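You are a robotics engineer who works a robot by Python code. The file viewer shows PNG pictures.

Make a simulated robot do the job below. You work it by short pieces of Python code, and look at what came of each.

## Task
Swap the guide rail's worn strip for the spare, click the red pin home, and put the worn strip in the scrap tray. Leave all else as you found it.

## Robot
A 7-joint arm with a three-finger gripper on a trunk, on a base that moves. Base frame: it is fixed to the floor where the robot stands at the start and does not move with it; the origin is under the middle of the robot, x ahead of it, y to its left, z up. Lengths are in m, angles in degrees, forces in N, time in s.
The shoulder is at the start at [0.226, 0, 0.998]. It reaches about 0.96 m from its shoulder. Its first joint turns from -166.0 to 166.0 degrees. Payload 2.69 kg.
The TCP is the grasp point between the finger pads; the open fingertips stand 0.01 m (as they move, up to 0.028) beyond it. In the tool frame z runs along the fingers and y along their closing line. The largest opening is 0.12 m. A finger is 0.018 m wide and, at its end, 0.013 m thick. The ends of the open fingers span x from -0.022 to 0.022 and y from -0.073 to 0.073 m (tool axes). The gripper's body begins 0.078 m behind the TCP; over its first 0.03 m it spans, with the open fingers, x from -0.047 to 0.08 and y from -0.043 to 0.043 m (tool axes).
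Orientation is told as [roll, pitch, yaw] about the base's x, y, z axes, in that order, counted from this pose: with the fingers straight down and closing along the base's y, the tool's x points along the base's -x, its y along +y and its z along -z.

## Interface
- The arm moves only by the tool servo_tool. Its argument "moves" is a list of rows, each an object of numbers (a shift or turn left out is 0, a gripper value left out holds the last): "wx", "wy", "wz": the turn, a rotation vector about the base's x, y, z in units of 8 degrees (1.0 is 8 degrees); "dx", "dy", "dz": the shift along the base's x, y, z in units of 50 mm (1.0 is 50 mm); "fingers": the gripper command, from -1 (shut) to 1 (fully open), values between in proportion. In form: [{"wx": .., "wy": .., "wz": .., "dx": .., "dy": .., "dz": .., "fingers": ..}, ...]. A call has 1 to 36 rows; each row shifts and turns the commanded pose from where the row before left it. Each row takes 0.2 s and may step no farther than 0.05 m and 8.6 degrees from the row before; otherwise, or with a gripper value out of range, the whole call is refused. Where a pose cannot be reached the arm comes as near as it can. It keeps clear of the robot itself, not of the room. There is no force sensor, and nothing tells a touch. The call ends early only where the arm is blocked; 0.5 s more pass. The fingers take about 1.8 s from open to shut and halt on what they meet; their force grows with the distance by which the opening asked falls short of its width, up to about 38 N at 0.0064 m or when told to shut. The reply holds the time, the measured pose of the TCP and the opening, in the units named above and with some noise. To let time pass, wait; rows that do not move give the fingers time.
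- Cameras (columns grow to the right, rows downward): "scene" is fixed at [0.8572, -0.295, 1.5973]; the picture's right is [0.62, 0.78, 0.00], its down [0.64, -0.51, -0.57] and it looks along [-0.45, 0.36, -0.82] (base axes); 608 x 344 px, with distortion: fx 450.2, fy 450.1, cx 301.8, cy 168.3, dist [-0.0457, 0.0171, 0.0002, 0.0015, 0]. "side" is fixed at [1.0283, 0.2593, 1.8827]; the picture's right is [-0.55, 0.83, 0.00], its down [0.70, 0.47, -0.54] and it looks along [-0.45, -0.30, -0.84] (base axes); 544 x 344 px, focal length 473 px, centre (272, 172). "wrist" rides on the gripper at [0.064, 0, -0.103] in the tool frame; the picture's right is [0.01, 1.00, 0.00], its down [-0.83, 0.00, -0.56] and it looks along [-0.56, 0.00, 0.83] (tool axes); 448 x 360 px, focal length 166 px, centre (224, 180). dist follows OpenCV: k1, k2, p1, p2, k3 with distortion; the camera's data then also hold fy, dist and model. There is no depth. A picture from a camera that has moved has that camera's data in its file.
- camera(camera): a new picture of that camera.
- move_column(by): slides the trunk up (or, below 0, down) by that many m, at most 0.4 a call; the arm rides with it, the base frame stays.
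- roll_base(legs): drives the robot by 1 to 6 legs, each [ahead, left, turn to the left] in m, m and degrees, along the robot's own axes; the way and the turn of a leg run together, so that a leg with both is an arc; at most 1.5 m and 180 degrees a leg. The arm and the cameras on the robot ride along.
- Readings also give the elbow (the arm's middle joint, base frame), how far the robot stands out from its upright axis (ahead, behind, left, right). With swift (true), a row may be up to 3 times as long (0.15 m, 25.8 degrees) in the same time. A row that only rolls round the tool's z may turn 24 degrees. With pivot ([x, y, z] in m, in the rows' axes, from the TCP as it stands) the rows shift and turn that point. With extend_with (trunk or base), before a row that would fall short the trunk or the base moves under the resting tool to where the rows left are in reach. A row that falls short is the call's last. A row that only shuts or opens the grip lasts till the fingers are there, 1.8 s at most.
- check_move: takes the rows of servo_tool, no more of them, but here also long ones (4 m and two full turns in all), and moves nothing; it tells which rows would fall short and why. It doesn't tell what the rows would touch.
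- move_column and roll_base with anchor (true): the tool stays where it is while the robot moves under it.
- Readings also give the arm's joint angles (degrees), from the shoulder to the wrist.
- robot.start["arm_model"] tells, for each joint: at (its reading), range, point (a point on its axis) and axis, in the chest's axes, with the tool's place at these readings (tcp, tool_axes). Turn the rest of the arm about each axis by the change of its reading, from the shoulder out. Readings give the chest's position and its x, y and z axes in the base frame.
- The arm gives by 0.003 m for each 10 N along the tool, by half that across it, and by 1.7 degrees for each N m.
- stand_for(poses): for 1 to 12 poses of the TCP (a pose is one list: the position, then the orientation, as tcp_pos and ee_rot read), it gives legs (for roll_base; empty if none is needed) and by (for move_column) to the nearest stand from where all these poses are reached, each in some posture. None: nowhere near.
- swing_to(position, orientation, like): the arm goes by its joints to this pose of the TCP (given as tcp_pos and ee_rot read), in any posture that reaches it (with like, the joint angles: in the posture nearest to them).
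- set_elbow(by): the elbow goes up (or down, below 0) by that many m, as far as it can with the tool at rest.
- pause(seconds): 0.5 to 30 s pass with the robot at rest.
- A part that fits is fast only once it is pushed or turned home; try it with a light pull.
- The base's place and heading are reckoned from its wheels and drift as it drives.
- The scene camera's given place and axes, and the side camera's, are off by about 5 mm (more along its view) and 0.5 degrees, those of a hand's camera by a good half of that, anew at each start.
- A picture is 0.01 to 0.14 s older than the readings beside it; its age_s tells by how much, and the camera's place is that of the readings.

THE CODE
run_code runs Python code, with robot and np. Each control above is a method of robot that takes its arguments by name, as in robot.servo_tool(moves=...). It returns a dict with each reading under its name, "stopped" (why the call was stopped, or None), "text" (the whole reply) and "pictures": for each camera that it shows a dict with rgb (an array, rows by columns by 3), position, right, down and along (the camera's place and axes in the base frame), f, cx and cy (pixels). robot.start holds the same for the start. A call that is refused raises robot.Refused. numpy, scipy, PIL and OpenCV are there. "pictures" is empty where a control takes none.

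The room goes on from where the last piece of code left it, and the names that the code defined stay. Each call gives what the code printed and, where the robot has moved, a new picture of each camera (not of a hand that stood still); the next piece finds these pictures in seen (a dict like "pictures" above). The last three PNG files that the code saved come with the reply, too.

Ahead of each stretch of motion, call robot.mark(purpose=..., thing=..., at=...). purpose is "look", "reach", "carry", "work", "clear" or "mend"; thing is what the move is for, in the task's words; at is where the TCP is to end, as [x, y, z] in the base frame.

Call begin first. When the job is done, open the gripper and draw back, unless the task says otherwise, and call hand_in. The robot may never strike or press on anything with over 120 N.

Request:
begin()

```text
The code runs in /workdir/runs/start0.
clock: 0.0
tcp_pos: [0.5394, 0.0909, 1.0331]
ee_rot: [-0.1, 0.0, 0.0]
width: 0.1202
joint angles: [45.5, 103.3, -51.5, 119.6, -56.8, 114.4, -93.8]
elbow: [0.4874, -0.2254, 1.1021]
trunk travel left (down, up): [-0.575, 0.038]
robot x, y, heading: [0.0005, 0.0014, -0.0]
stands out: [0.588, 0.306, 0.306, 0.306]
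chest position: [0.1256, 0.0004, 0.9987]
chest axes: [[1.0, 0.0, 0.0], [0.0, 1.0, 0.0], [0.0, 0.0, 1.0]]
at 0 s; pictures: scene, wrist, side
```

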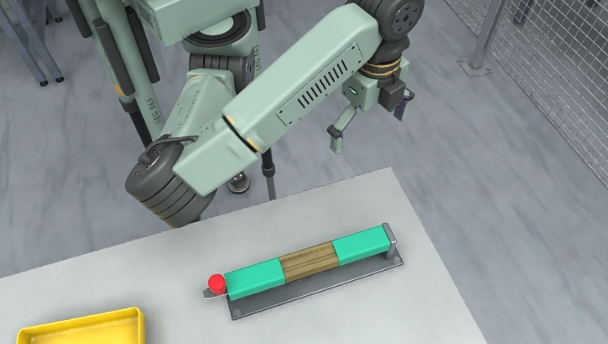

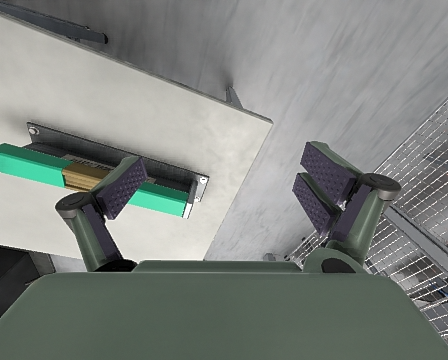

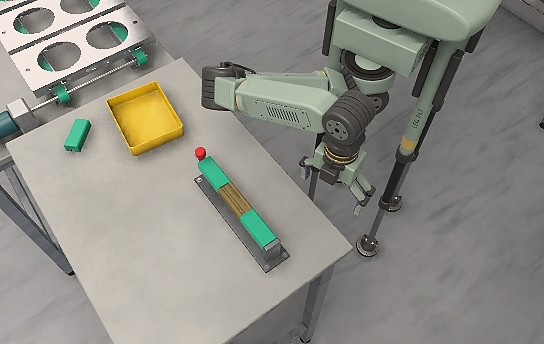

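```python
import cv2
from PIL import Image
print(robot.start.keys())
print(robot.start['text'])
P=robot.start['pictures']
for k,v in P.items():
    print(k,{a:b for a,b in v.items() if a!='rgb'})
def crop(p,box,s,name):
    im=Image.fromarray(p['rgb'].astype(np.uint8)).crop(box)
    im=im.resize((int(im.width*s),int(im.height*s)),Image.BICUBIC); im.save(name)
crop(P['scene'],(180,200,430,344),5,'a.png')
crop(P['side'],(170,130,310,290),6,'b.png')
crop(P['side'],(40,60,200,180),6,'c.png')
print(robot.start['arm_model'])
```

```text
dict_keys(['stopped', 'text', 'clock', 'tcp_pos', 'ee_rot', 'width', 'joint angles', 'elbow', 'trunk travel left (down, up)', 'robot x, y, heading', 'stands out', 'chest position', 'chest axes', 'pictures', 'arm_model'])
clock: 0.0
tcp_pos: [0.5394, 0.0909, 1.0331]
ee_rot: [-0.1, 0.0, 0.0]
width: 0.1202
joint angles: [45.5, 103.3, -51.5, 119.6, -56.8, 114.4, -93.8]
elbow: [0.4874, -0.2254, 1.1021]
trunk travel left (down, up): [-0.575, 0.038]
robot x, y, heading: [0.0005, 0.0014, -0.0]
stands out: [0.588, 0.306, 0.306, 0.306]
chest position: [0.1256, 0.0004, 0.9987]
chest axes: [[1.0, 0.0, 0.0], [0.0, 1.0, 0.0], [0.0, 0.0, 1.0]]
scene {'position': array([ 0.8572, -0.295 ,  1.5973]), 'right': array([0.6224, 0.7827, 0.    ]), 'down': array([ 0.6409, -0.5096, -0.5741]), 'along': array([-0.4493,  0.3573, -0.8188]), 'f': 450.2, 'cx': 301.8, 'cy': 168.3, 'fy': 450.1, 'dist': array([-0.0457,  0.0171,  0.0002,  0.0015,  0.    ]), 'model': 'radial', 'age_s': 0.1}
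wrist {'position': array([0.4741, 0.089 , 1.1371]), 'right': array([-5.2e-03,  1.0e+00,  9.0e-04]), 'down': array([0.8319, 0.0038, 0.5549]), 'along': array([ 0.5549,  0.0035, -0.8319]), 'f': 165.5, 'cx': 224.0, 'cy': 180.0, 'age_s': 0.086}
side {'position': array([1.0283, 0.2593, 1.8827]), 'right': array([-0.5547,  0.8321,  0.    ]), 'down': array([ 0.701 ,  0.4673, -0.5387]), 'along': array([-0.4483, -0.2988, -0.8425]), 'f': 472.6, 'cx': 272.0, 'cy': 172.0, 'age_s': 0.087}
{'at': [45.48, 103.26, -51.47, 119.64, -56.75, 114.4, -93.81], 'range': [[-164.0, 164.0], [-66.0, 124.0], [-147.0, 147.0], [2.0, 147.0], [-164.0, 164.0], [-115.0, 115.0], [-172.0, 172.0]], 'point': [[0.1, 0.0, 0.1], [0.1, 0.0, 0.0], [0.1737, -0.075, 0.0248], [0.3618, -0.2269, 0.104], [0.3977, -0.1322, 0.1692], [0.4124, 0.0902, 0.2705], [0.4124, 0.0903, 0.2005]], 'axis': [[0.0, 0.0, -1.0], [-0.713, -0.7012, 0.0], [0.6825, -0.694, 0.2294], [-0.57, -0.3088, 0.7614], [0.0602, 0.9085, 0.4136], [-0.9978, 0.0661, -0.0001], [0.0001, 0.0005, -1.0]], 'slides': [False, False, False, False, False, False, False], 'tcp': [0.4124, 0.0903, 0.0351], 'tool_axes': [[-1.0, -0.0004, -0.0001], [-0.0004, 1.0, 0.0005], [0.0001, 0.0005, -1.0]]}
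at 0 s; pictures: a.png, b.png, c.png
```

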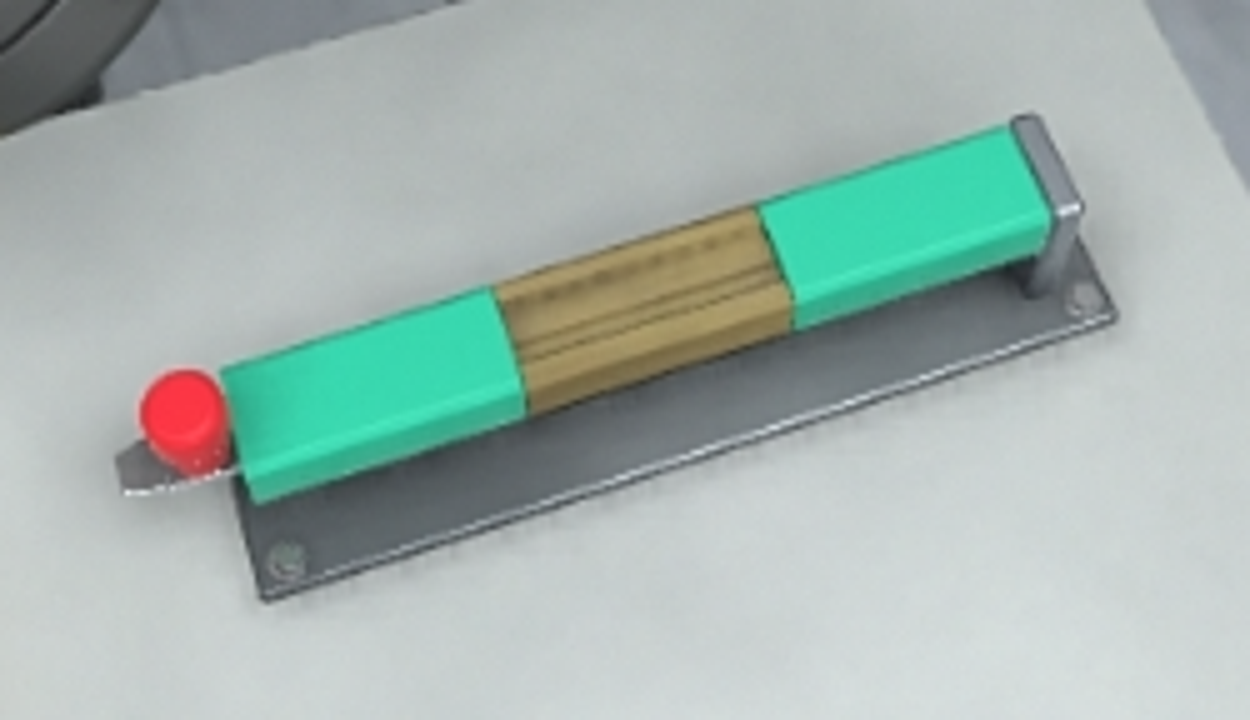

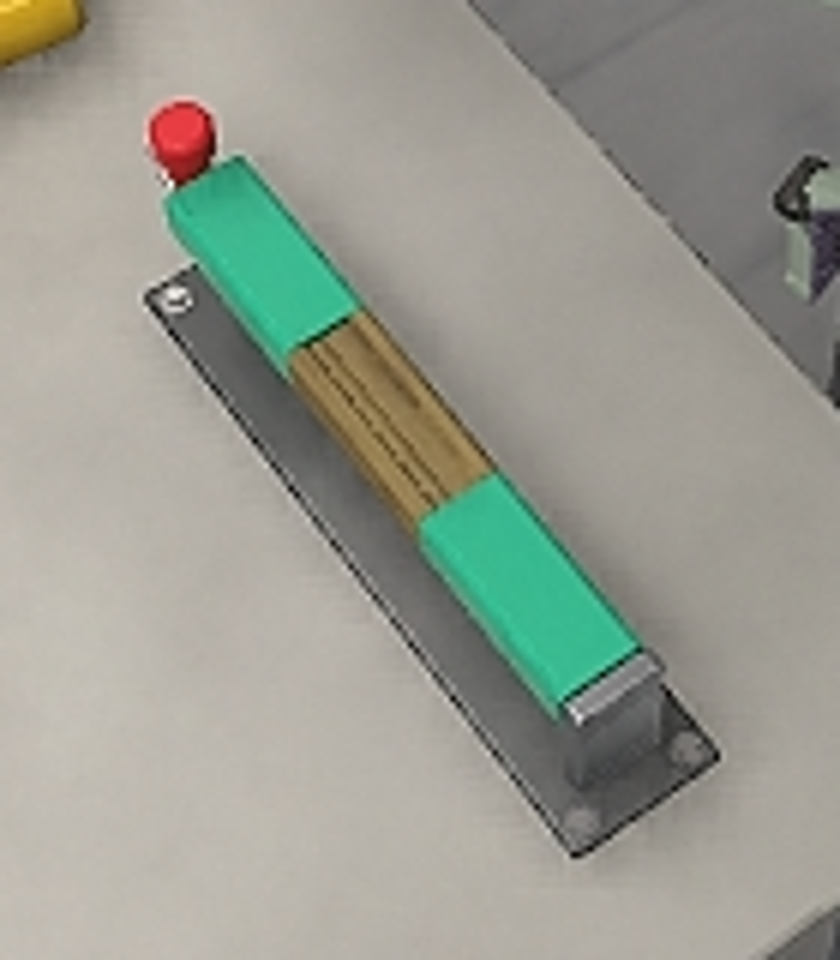

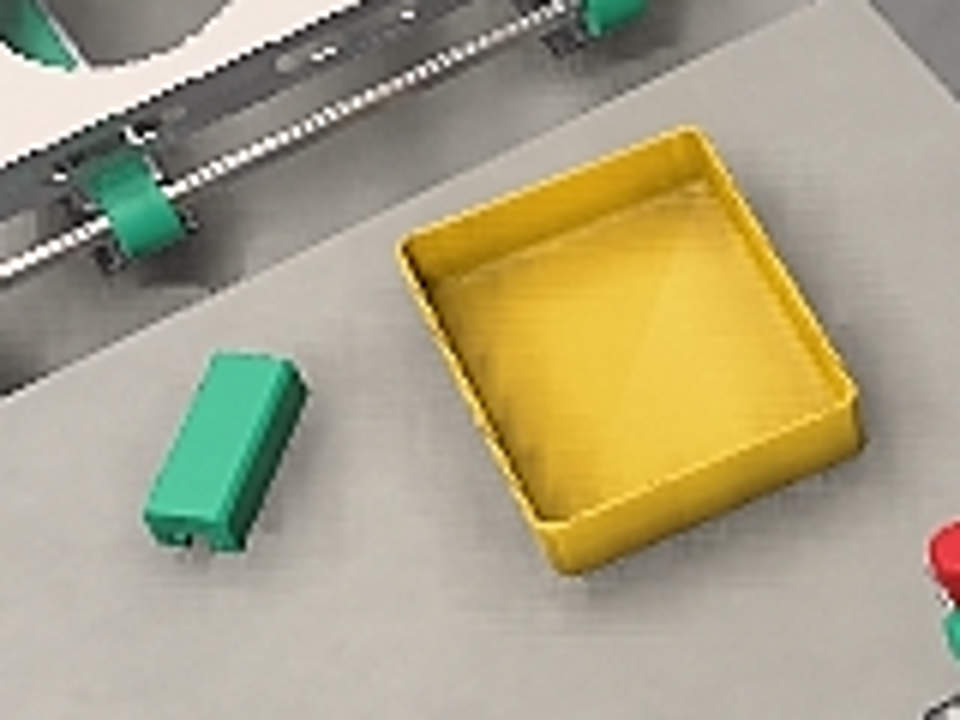

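```python
def ray(p,uv):
    u,v=uv
    if 'dist' in p and p.get('dist') is not None:
        K=np.array([[p['f'],0,p['cx']],[0,p.get('fy',p['f']),p['cy']],[0,0,1.]])
        x,y=cv2.undistortPoints(np.array([[[u,v]]],float),K,np.array(p['dist'],float))[0,0]
    else:
        x=(u-p['cx'])/p['f']; y=(v-p['cy'])/p['f']
    d=np.array(p['along'])+x*np.array(p['right'])+y*np.array(p['down'])
    return np.array(p['position'],float),d/np.linalg.norm(d)
def proj(p,X):
    X=np.atleast_2d(np.array(X,float))-np.array(p['position'])
    c=np.stack([X@p['right'],X@p['down'],X@p['along']],1)
    x=c[:,0]/c[:,2];y=c[:,1]/c[:,2]
    if 'dist' in p and p.get('dist') is not None:
        k1,k2,p1,p2,k3=p['dist'];r2=x*x+y*y
        s=1+k1*r2+k2*r2*r2+k3*r2**3
        x,y=x*s+2*p1*x*y+p2*(r2+2*x*x),y*s+p1*(r2+2*y*y)+2*p2*x*y
    return np.stack([p['cx']+p['f']*x,p['cy']+p.get('fy',p['f'])*y],1)
def tri(*obs):
    A=np.zeros((3,3));b=np.zeros(3);rs=[]
    for p,uv in obs:
        o,d=ray(p,uv);M=np.eye(3)-np.outer(d,d);A+=M;b+=M@o;rs.append((o,M))
    X=np.linalg.solve(A,b)
    return X,[round(float(np.linalg.norm(M@(X-o))),4) for o,M in rs]
def onz(p,uv,z):
    o,d=ray(p,uv);return o+d*(z-o[2])/d[2]
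np.set_printoptions(precision=4,suppress=True)
A=lambda x,y:(180+x/5-0.5,200+y/5-0.5)
B=lambda x,y:(170+x/6-0.5,130+y/6-0.5)
C=lambda x,y:(40+x/6-0.5,60+y/6-0.5)
pts={'pin top':(A(181,407),B(182,125)),
'plate c1':(A(264,601),B(146,298)),
'plate c2':(A(1117,318),B(576,858)),
'g1 top back end':(A(222,369),B(241,156)),
'worn top back L':(A(495,288),B(360,309)),
'worn top back R':(A(758,205),B(497,473)),
'stop top front':(A(1072,211),B(575,720)),
'stop top back':(A(1024,117),B(656,657)),
'table corner':((390,166.5),(352.5,247)),
'tray c':((140,307),C(856,392)),
}
for k,(a,b) in pts.items():
    print(k,*tri((P['scene'],a),(P['side'],b)))
crop(P['wrist'],(0,90,240,250),5,'a.png')
crop(P['scene'],(195,262,255,322),14,'b.png')
crop(P['side'],(55,110,100,160),16,'c.png')
```

```text
pin top [ 0.5863 -0.243   0.9638] [0.0024, 0.0024]
plate c1 [ 0.6202 -0.2497  0.8741] [0.0019, 0.0019]
plate c2 [0.7209 0.0356 0.8684] [0.0016, 0.0016]
g1 top back end [ 0.5752 -0.2249  0.9435] [0.0023, 0.0023]
worn top back L [ 0.6057 -0.1429  0.9421] [0.0019, 0.0019]
worn top back R [ 0.6339 -0.0585  0.9385] [0.0021, 0.0021]
stop top front [0.6982 0.0209 0.9345] [0.0014, 0.0014]
stop top back [0.6634 0.0321 0.9366] [0.0025, 0.0025]
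table corner [0.5569 0.168  0.8618] [0.003, 0.003]
tray c [ 0.5305 -0.353   0.9225] [0.0042, 0.0042]
at 0 s; pictures: a.png, b.png, c.png
```

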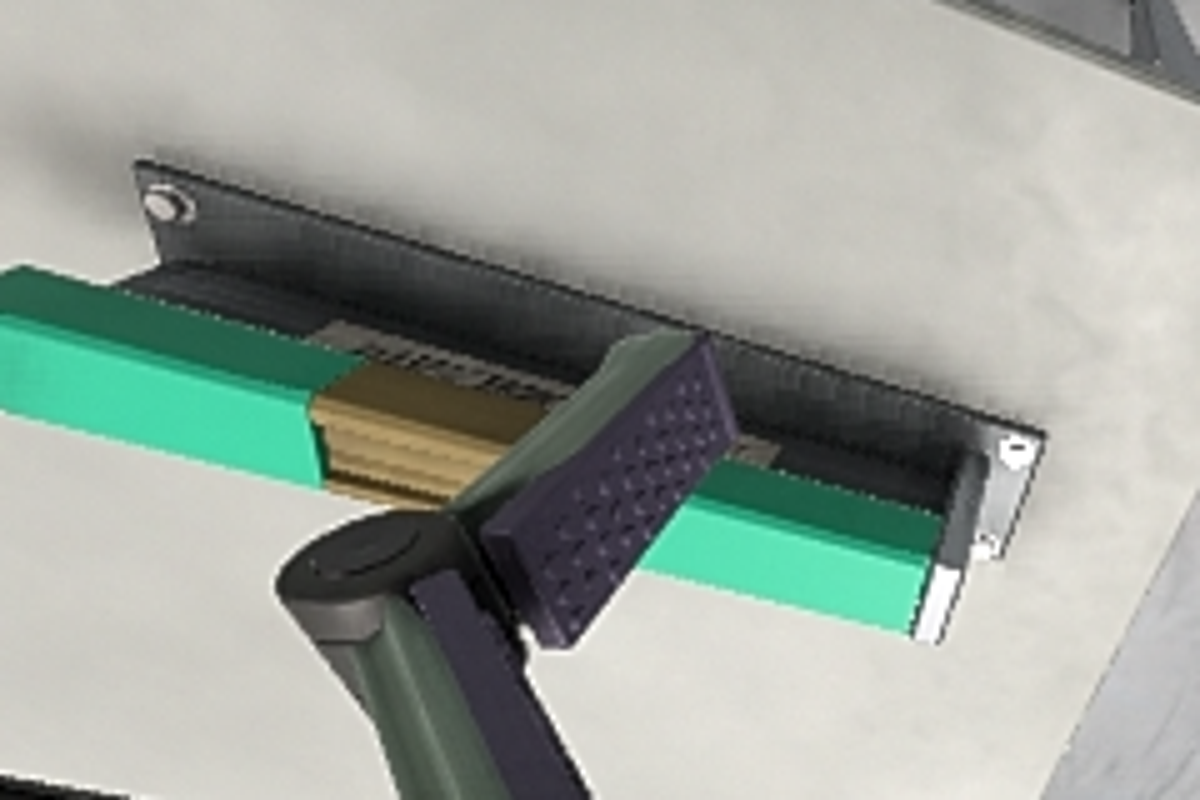

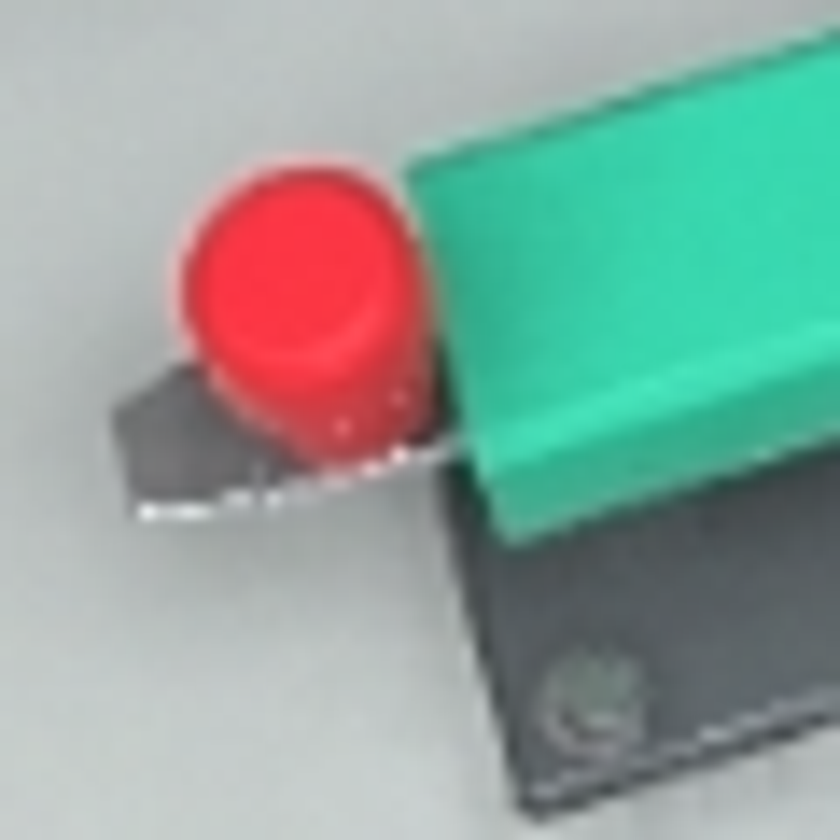

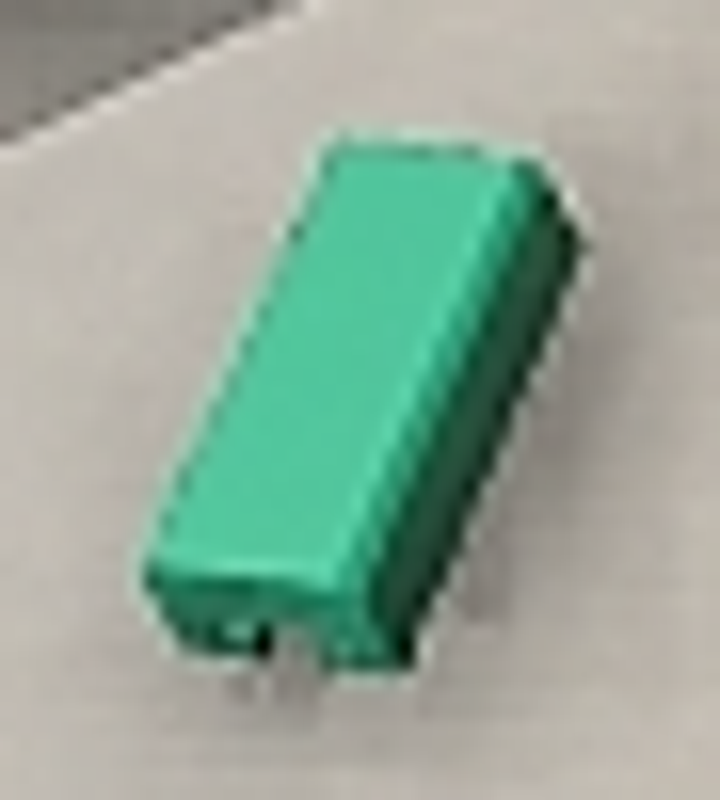

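```python
def shot(cam,n=4):
    ps=[robot.camera(camera=cam)['pictures'][cam] for _ in range(n)]
    p=dict(ps[-1]); p['rgb']=np.mean([q['rgb'].astype(float) for q in ps],0)
    for k in ('position','right','down','along'): p[k]=np.mean([q[k] for q in ps],0)
    return p
S0=shot('scene',6);D0=shot('side',6);W0=shot('wrist',6)
def crop(p,box,s,name,rot=0,gamma=1):
    a=np.clip(255*(p['rgb']/255.)**gamma,0,255).astype(np.uint8)
    im=Image.fromarray(a).crop(box)
    im=im.resize((int(im.width*s),int(im.height*s)),Image.LANCZOS)
    if rot: im=im.rotate(rot,expand=True)
    im.save(name)
crop(W0,(20,115,220,225),6,'a.png',180,0.6)
crop(S0,(0,0,608,344),2.3,'b.png')
crop(D0,(0,0,544,344),2.5,'c.png')
E=lambda x,y:(55+x/16-0.5,110+y/16-0.5)
for q in [E(330,138),E(540,160),E(370,590),E(140,575)]:
    print(onz(D0,q,0.893))
for q in [E(410,668),E(585,240),E(180,655)]:
    print(onz(D0,q,0.868))
for q in [C(400,243),C(693,126),C(858,392),C(540,525)]:
    print(onz(D0,q,0.92))
for q in [(182,58),(6,143),(352,247),(112,343),(270,343)]:
    print(onz(D0,q,0.866))
print(robot.camera(camera='side')['text'])
```

```text
[ 0.6518 -0.626   0.893 ]
[ 0.6357 -0.5933  0.893 ]
[ 0.7141 -0.5516  0.893 ]
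[ 0.7326 -0.5846  0.893 ]
[ 0.7137 -0.555   0.868 ]
[ 0.6339 -0.5958  0.868 ]
[ 0.7328 -0.5883  0.868 ]
[ 0.572  -0.5788  0.92  ]
[ 0.4458 -0.517   0.92  ]
[ 0.5239 -0.3547  0.92  ]
[ 0.6521 -0.42    0.92  ]
[ 0.2981 -0.554   0.866 ]
[ 0.8033 -0.7403  0.866 ]
[0.5562 0.1675 0.866 ]
[ 1.0216 -0.1439  0.866 ]
[0.8398 0.1287 0.866 ]
taken
at 0 s; pictures: a.png, b.png, c.png
```

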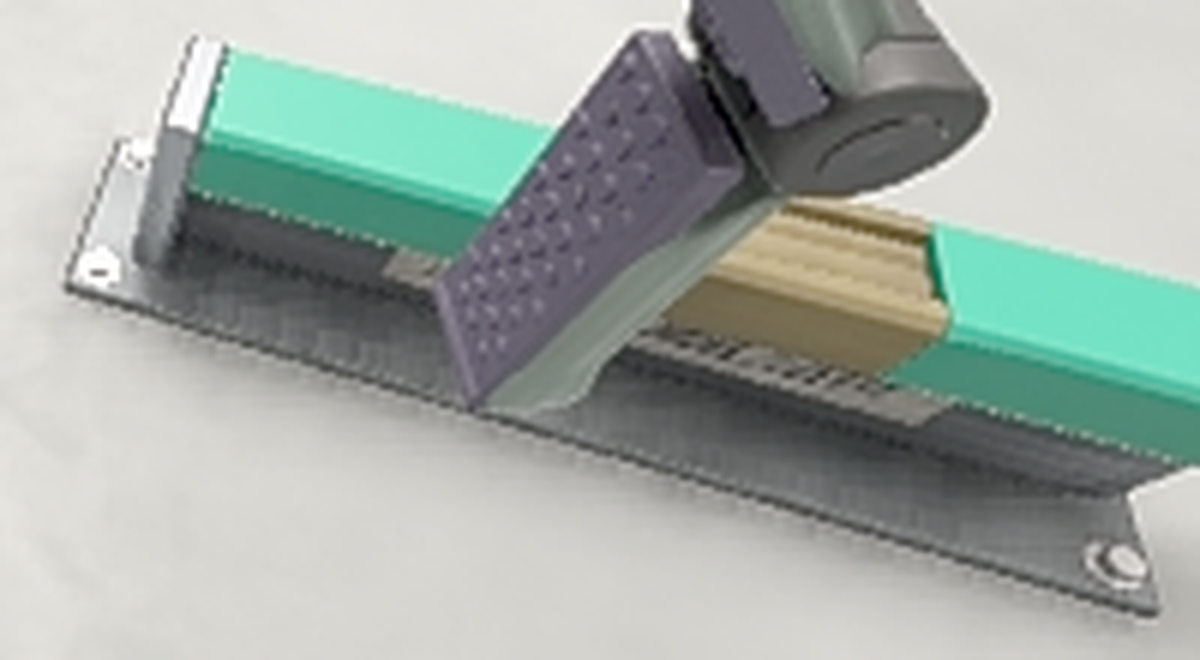

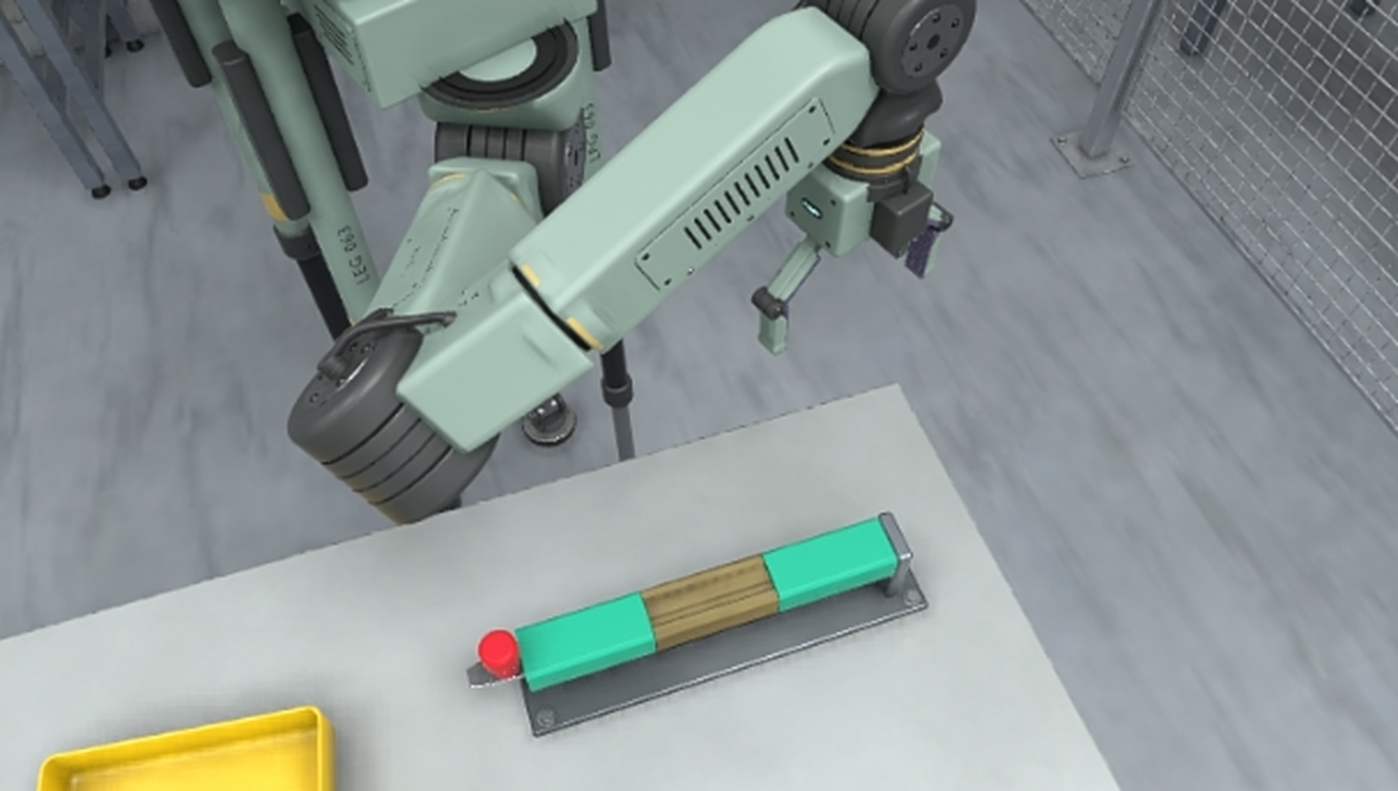

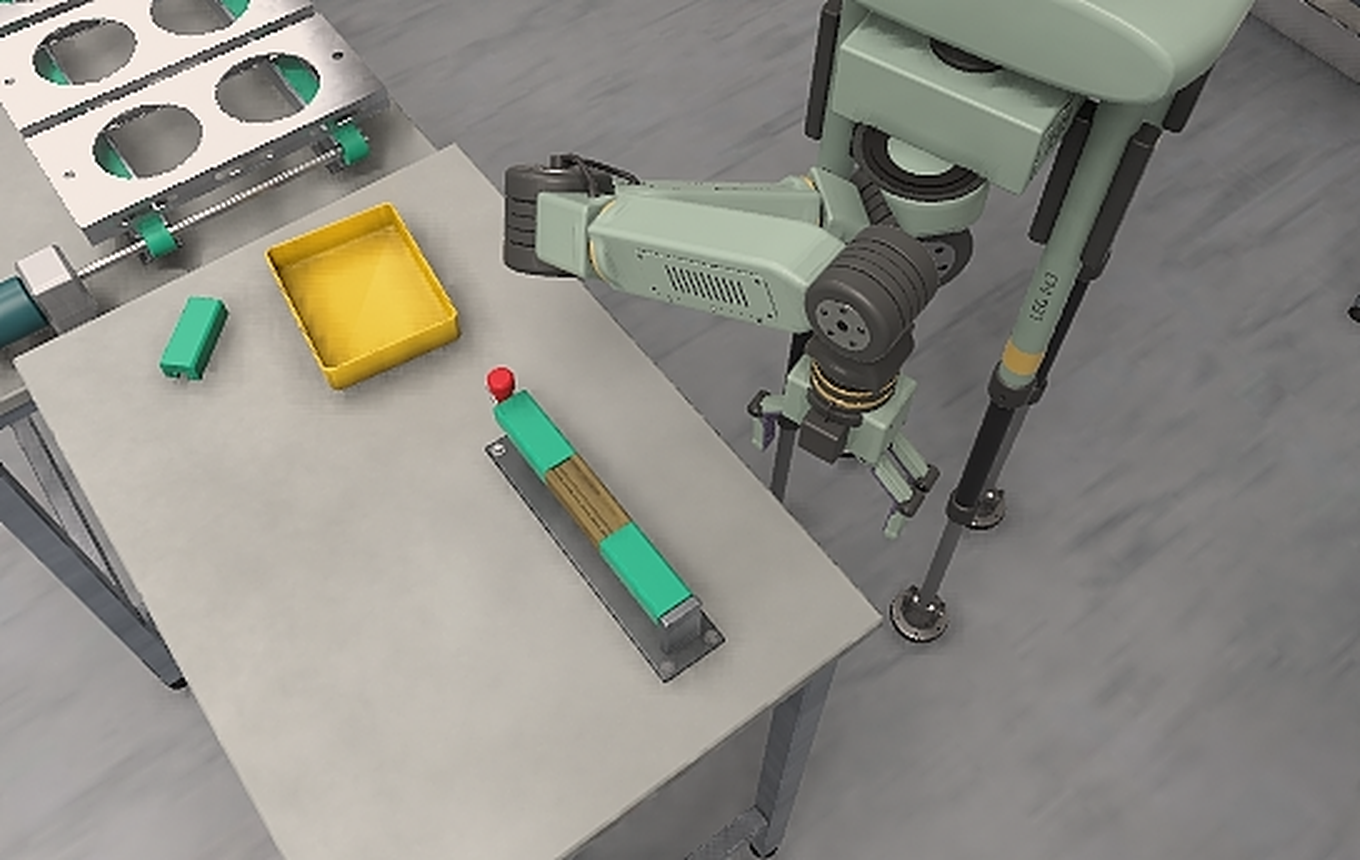

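```python
poses=[[0.586,-0.243,0.975,0,0,-109.4],[0.586,-0.243,1.05,0,0,-109.4],[0.64,-0.107,0.95,0,0,-109.4],[0.55,-0.33,0.95,0,0,-109.4],[0.548,-0.467,0.90,0,0,-109.4],[0.548,-0.467,1.02,0,0,-109.4],[0.683,-0.589,0.895,0,0,-152.5],[0.683,-0.589,1.0,0,0,-152.5],[0.72,-0.33,0.9,0,0,-109.4]]
r=robot.stand_for(poses=poses);print(r['text'])
from scipy.spatial.transform import Rotation as Rot
def Rof(e): return Rot.from_euler('xyz',e,degrees=True)
for tgt,yaw in [([0.586,-0.243,1.03],-109.4),([0.683,-0.589,0.895],-152.5)]:
    d=(np.array(tgt)-np.array(robot.start['tcp_pos']))/0.05
    r=robot.check_move(moves=[dict(dx=d[0],dy=d[1],dz=d[2],wz=yaw/8)]);print(r['text'])
print(tri((S0,(140.5,307.5)),(D0,(458/2.5-.5,313/2.5-.5))))
crop(S0,(0,290,160,344),7,'a.png')
crop(D0,(95,70,225,170),9,'b.png')
```

```text
legs: [[0.15, -0.15, 0.0]]
by: 0.0
every row is in reach
would fall short: row 1 (row 1: the arm is stretched; short by 0.041 m and 8.0 degrees; no clear posture reaches the last pose from here; it does with the base 0.071 m ahead and -0.071 to the left; it does with the tool turned by [-9.0, -29.0, 0.0] degrees about the base axes; with extend_with the robot looks for a place from which the rows are in reach)
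(array([ 0.5299, -0.3528,  0.9212]), [0.0053, 0.0053])
at 0 s; pictures: scene, wrist, side, a.png, b.png
```

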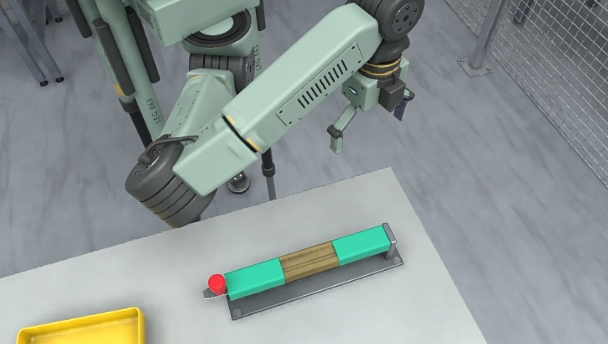

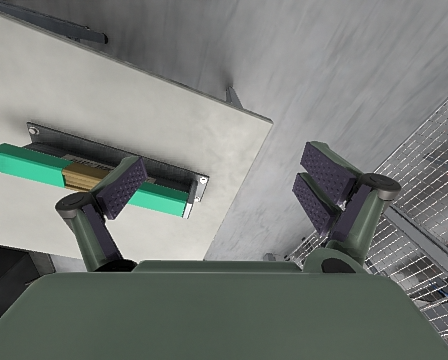

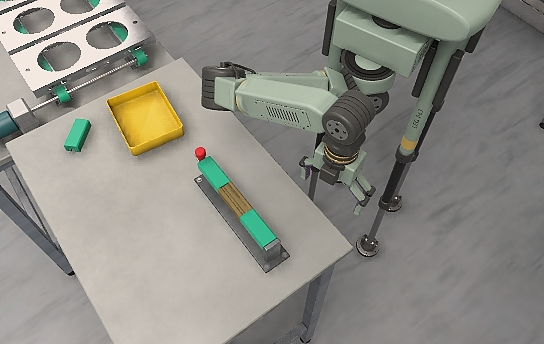

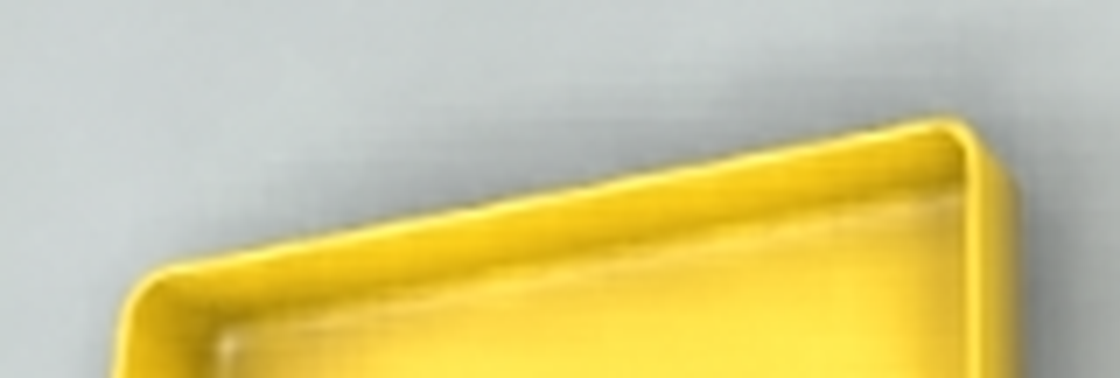

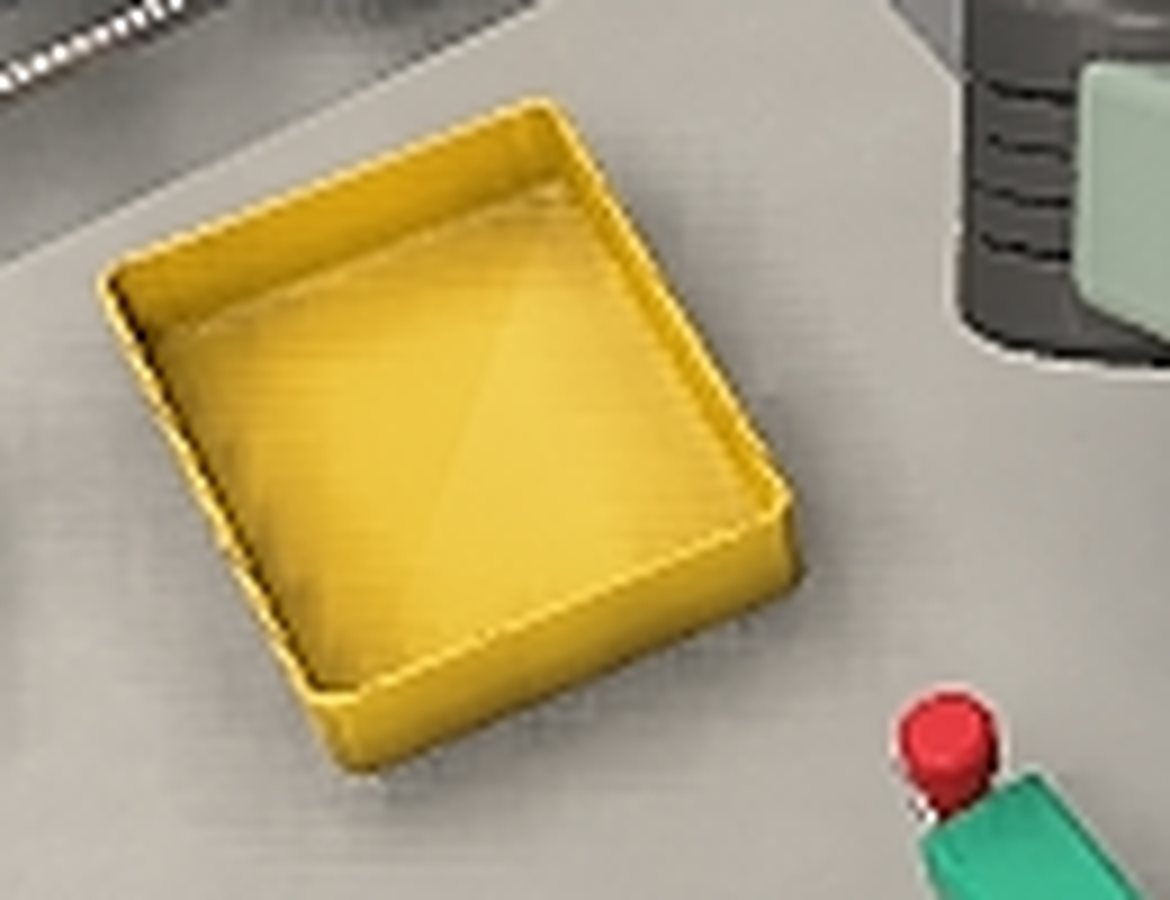

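```python
print(onz(S0,(43,83),0),onz(S0,(59,80),0))
HIST=[]
def rd(r):
    print({k:r[k] for k in ('stopped','clock','tcp_pos','ee_rot','width','joint angles','elbow','robot x, y, heading','chest position')})
    global LAST; LAST=r
robot.mark(purpose='reach',thing='red pin',at=[0.539,-0.069,1.033])
r=robot.roll_base(legs=[[0.0,-0.16,0.0]]);rd(r)
W1=shot('wrist',4);S1=shot('scene',4);D1=shot('side',4);R1=r
crop(W1,(60,90,340,250),5,'a.png',180,0.7)
```

```text
[-1.2567 -0.3006  0.    ] [-1.225  -0.2275  0.    ]
{'stopped': None, 'clock': 1.8, 'tcp_pos': [0.5379, -0.0751, 1.0329], 'ee_rot': [0.1, 0.0, 0.2], 'width': 0.1202, 'joint angles': [45.5, 103.2, -51.4, 119.7, -56.8, 114.4, -93.8], 'elbow': [0.487, -0.3902, 1.1004], 'robot x, y, heading': [0.0008, -0.1676, -0.0], 'chest position': [0.1261, -0.1661, 0.9985]}
at 2 s; pictures: scene, wrist, side, a.png
```

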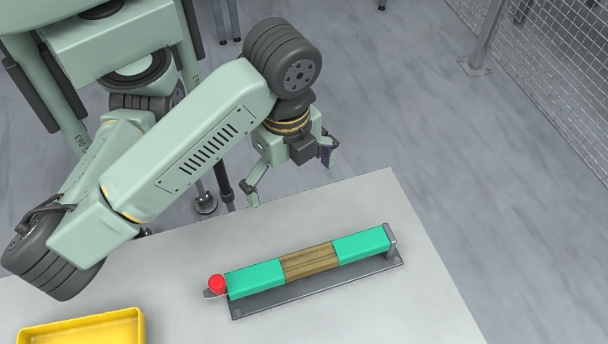

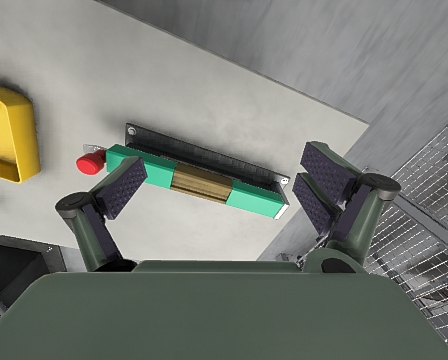

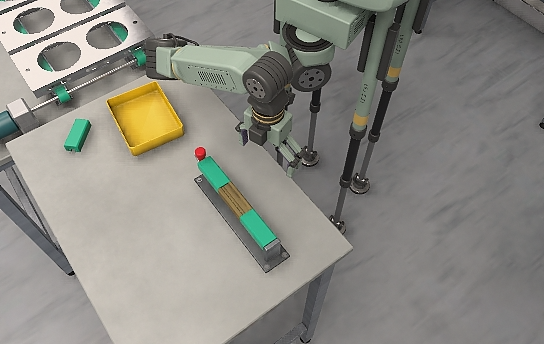

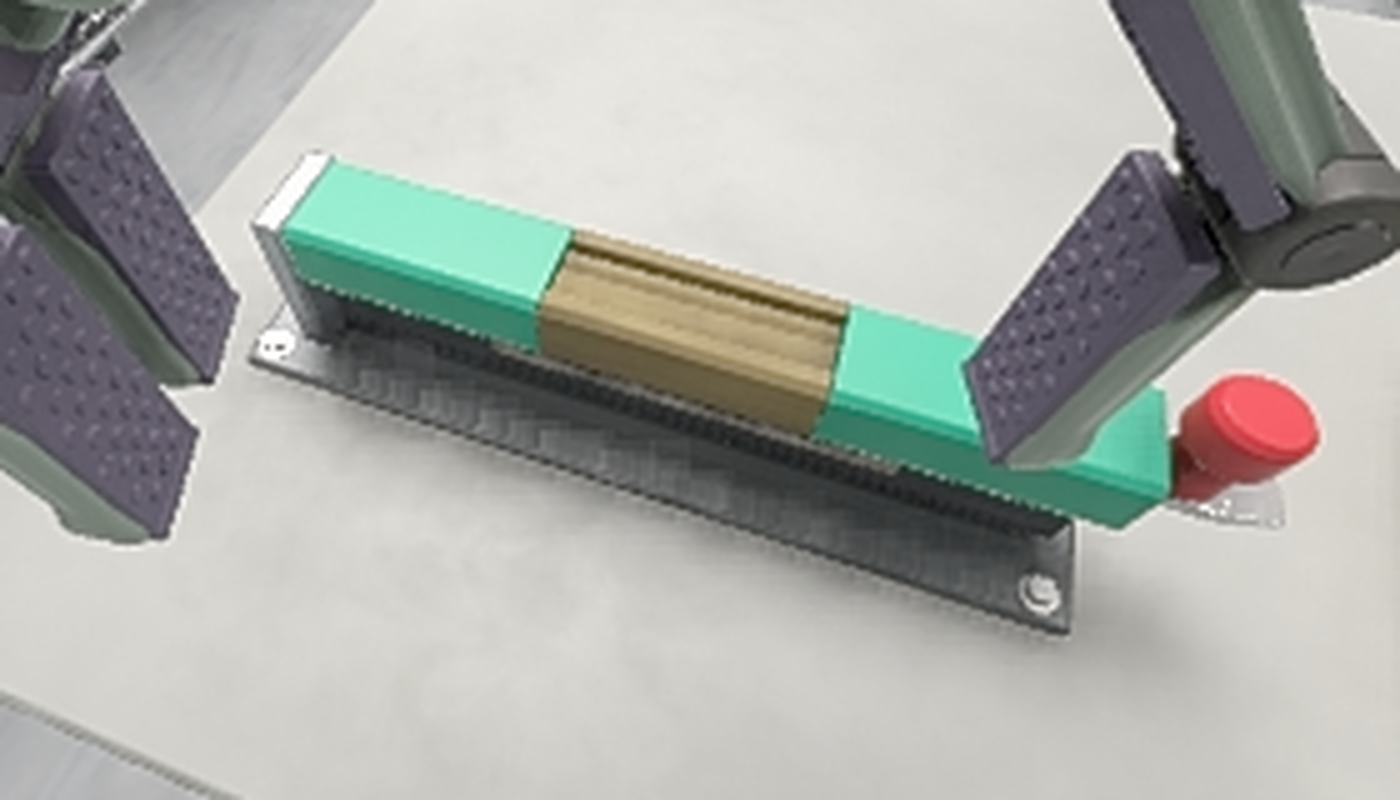

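```python
Wc=lambda x,y:(340-x/5-0.5,250-y/5-0.5)
W0c=lambda x,y:(x/5-0.5,90+y/5-0.5)
print('pin',tri((S0,A(181,407)),(D0,B(182,125)),(W1,Wc(1268,415))))
print('stop top back', tri((S0,A(1024,117)),(D0,B(656,657)),(W1,Wc(262,224))))
print('stop top front', tri((S0,A(1072,211)),(D0,B(575,720)),(W1,Wc(320,155))))
print('plate back R', tri((D0,B(719,755)),(W1,Wc(250,360)),(W0,W0c(1047,432))))
print('plate back R', tri((W1,Wc(250,360)),(W0,W0c(1047,432))))
print('plate back L', tri((W1,Wc(1070,633)),(W0,W0c(135,161))))
print('table corner', tri((W1,(369.5,123)),(W0,(272.5,122.5))))
print('nose', tri((S0,A(123,472)),(W1,Wc(1281,508))))
print('g1 bottom back L', onz(W1,Wc(1120,530),0.918))
print('g1 bottom front L', onz(S0,A(257,503),0.918))
print(W1['position'],W1['right'],W1['down'],W1['along'])
```

```text
pin (array([ 0.5798, -0.2468,  0.9544]), [0.0064, 0.0015, 0.0053])
stop top back (array([0.6615, 0.0321, 0.9314]), [0.0035, 0.0027, 0.0017])
stop top front (array([0.6967, 0.0203, 0.9294]), [0.0031, 0.0017, 0.0023])
plate back R (array([0.6517, 0.0577, 0.8581]), [0.0016, 0.0013, 0.0025])
plate back R (array([0.6551, 0.0594, 0.8528]), [0.001, 0.001])
plate back L (array([ 0.5491, -0.2432,  0.8503]), [0.0003, 0.0003])
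table corner (array([0.5471, 0.1713, 0.8514]), [0.0007, 0.0007])
nose (array([ 0.5706, -0.2693,  0.9179]), [0.0067, 0.0067])
g1 bottom back L [ 0.5596 -0.2272  0.918 ]
g1 bottom front L [ 0.6101 -0.2377  0.918 ]
[ 0.4726 -0.0768  1.1384] [-0.0075  1.      0.0013] [0.8316 0.0055 0.5554] [ 0.5555  0.0053 -0.8316]
at 2 s; pictures: none, as the robot has not moved
```

```python
CMD={'p':np.array(LAST['tcp_pos']),'R':Rof(LAST['ee_rot']),'f':1.0}
def fw(w): return float(np.clip(w/0.06-1,-1,1))
def mkrows(ps,Rs,fs):
    rows=[];p=CMD['p'];R=CMD['R']
    for q,Q,f in zip(ps,Rs,fs):
        d=(q-p)/0.05;w=(Q*R.inv()).as_rotvec(degrees=True)/8
        rows.append(dict(dx=float(d[0]),dy=float(d[1]),dz=float(d[2]),wx=float(w[0]),wy=float(w[1]),wz=float(w[2]),fingers=float(f)))
        p=q;R=Q
    return rows
def plan(wps,v=0.035,w=8.0,blend=0.0,ramp=2):
    """wps: list of (pos, euler or None, finger or None[, v]); rounded corners, eased ends"""
    Ps=[CMD['p']];Rs=[CMD['R']];Fs=[CMD['f']];T=[0]
    for wp in wps:
        q,e,f=wp[:3];vv=wp[3] if len(wp)>3 else v
        Ps.append(np.array(q,float));Rs.append(Rs[-1] if e is None else (e if isinstance(e,Rot) else Rof(e)));Fs.append(Fs[-1] if f is None else f)
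        T.append(T[-1]+max(np.linalg.norm(Ps[-1]-Ps[-2])/vv,np.degrees((Rs[-1]*Rs[-2].inv()).magnitude())/w,abs(Fs[-1]-Fs[-2])/0.22,0.3))
    from scipy.spatial.transform import Slerp
    T=np.array(T);Ps=np.array(Ps);sl=Slerp(T,Rot.concatenate(Rs))
    n=int(np.ceil(T[-1]+ramp*0.5))
    sp=np.ones(n)
    for i in range(min(ramp,n)):
        sp[i]=min(sp[i],(i+1)/(ramp+1));sp[-1-i]=min(sp[-1-i],(i+1)/(ramp+1))
    while sp.sum()<T[-1]: sp=np.insert(sp,len(sp)//2,1.0)
    t=np.minimum(np.cumsum(sp)/sp.sum()*T[-1],T[-1])
    pos=lambda tt:np.stack([np.interp(tt,T,Ps[:,k]) for k in range(3)],-1)
    ps=[]
    for tt in t:
        b=min(blend,tt,T[-1]-tt)
        ps.append(pos(tt+np.linspace(-b,b,9)).mean(0))
    return ps,[sl(tt) for tt in t],list(np.interp(t,T,Fs))
def run(ps,Rs,fs,check=False):
    rows=mkrows(ps,Rs,fs)
    if check:
        print(len(rows),robot.check_move(moves=rows[:36])['text']);return
    for i in range(0,len(rows),36):
        r=robot.servo_tool(moves=rows[i:i+36])
        if r['stopped']: break
    CMD.update(p=np.array(ps[-1]),R=Rs[-1],f=fs[-1])
    rd(r);print('rows',len(rows),'err mm',(np.array(r['tcp_pos'])-CMD['p'])*1000)
    if r['stopped']: print(r['text'])
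    return r
def go(wps,check=False,**k): return run(*plan(wps,**k),check=check)
def grip(f):
    r=robot.servo_tool(moves=[dict(fingers=float(f))]);CMD['f']=f;rd(r);return r
wp=[([0.582,-0.240,1.02],[0,0,-109.4],fw(0.06))]
go(wp,check=True)
robot.mark(purpose='reach',thing='red pin',at=[0.582,-0.240,1.02])
r=go(wp)
W2=shot('wrist',4);S2=shot('scene',4);D2=shot('side',4);R2=r
crop(W2,(104,0,344,270),4,'a.png')
```

```text
16 every row is in reach
{'stopped': None, 'clock': 5.6, 'tcp_pos': [0.5816, -0.2406, 1.0206], 'ee_rot': [0.1, 0.3, -109.4], 'width': 0.0643, 'joint angles': [78.6, 114.2, -62.1, 115.2, -55.5, 101.9, -24.0], 'elbow': [0.3215, -0.4753, 1.1589], 'robot x, y, heading': [0.0008, -0.1673, -0.0], 'chest position': [0.1261, -0.1649, 0.9972]}
rows 16 err mm [-0.4 -0.6  0.6]
at 6 s; pictures: scene, wrist, side, a.png
```

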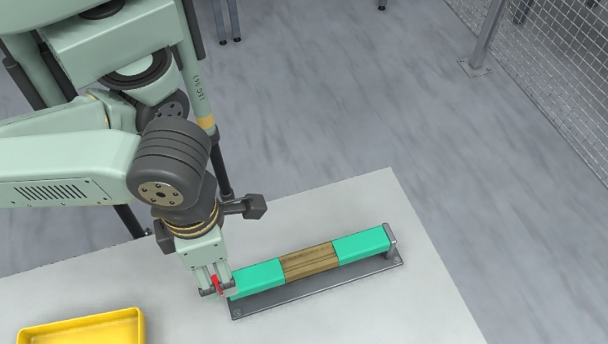

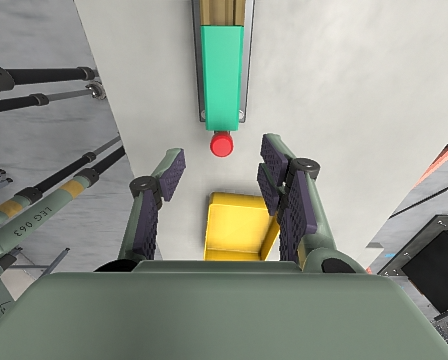

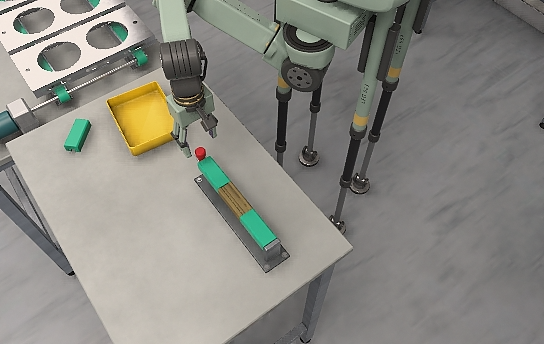

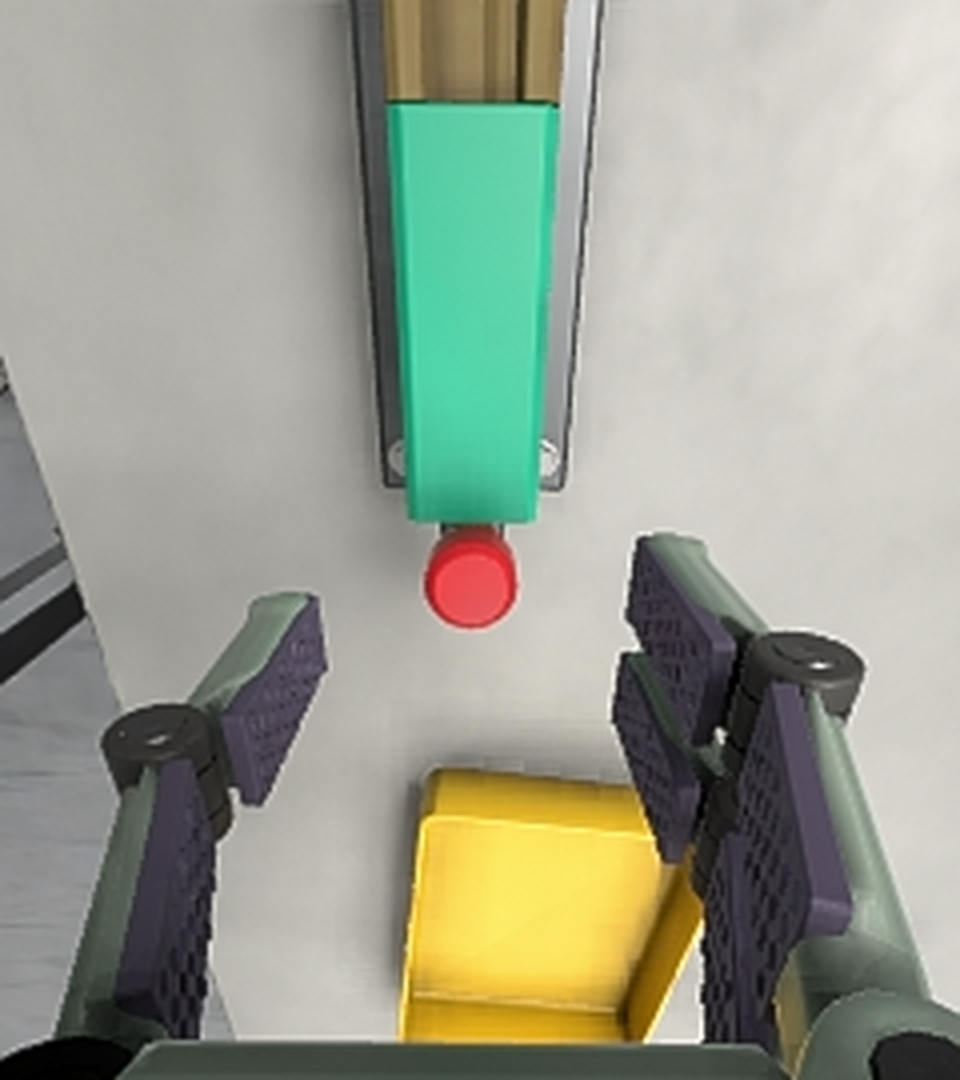

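```python
from PIL import ImageDraw
def zoom(p,box,s,name,gamma=1,step=10,marks=None,lines=None):
    a=np.clip(255*(p['rgb']/255.)**gamma,0,255).astype(np.uint8)
    im=Image.fromarray(a).crop(box);im=im.resize((int(im.width*s),int(im.height*s)),Image.BICUBIC)
    d=ImageDraw.Draw(im)
    f=lambda u,v:((u+0.5-box[0])*s,(v+0.5-box[1])*s)
    for u in range((box[0]//step+1)*step,box[2],step):
        x,_=f(u,0);d.line([(x,0),(x,8)],fill=(0,0,255));d.text((x+2,8),str(u),fill=(0,0,255))
        for v in range((box[1]//step+1)*step,box[3],step):
            x,y=f(u,v);d.point([(x,y),(x+1,y),(x,y+1),(x-1,y),(x,y-1)],fill=(0,0,255))
    for v in range((box[1]//step+1)*step,box[3],step):
        _,y=f(0,v);d.line([(0,y),(8,y)],fill=(0,0,255));d.text((10,y-5),str(v),fill=(0,0,255))
    if marks is not None:
        for u,v in marks:
            x,y=f(u,v);d.ellipse([x-3,y-3,x+3,y+3],outline=(255,0,255))
    if lines is not None:
        for L in lines: d.line([f(*q) for q in L],fill=(255,0,255))
    im.save(name)
zoom(W2,(150,95,310,215),8,'a.png')
zoom(D2,(160,105,240,195),11,'b.png')
zoom(S2,(170,235,270,325),11,'c.png')
```

```text
at 6 s; pictures: a.png, b.png, c.png
```

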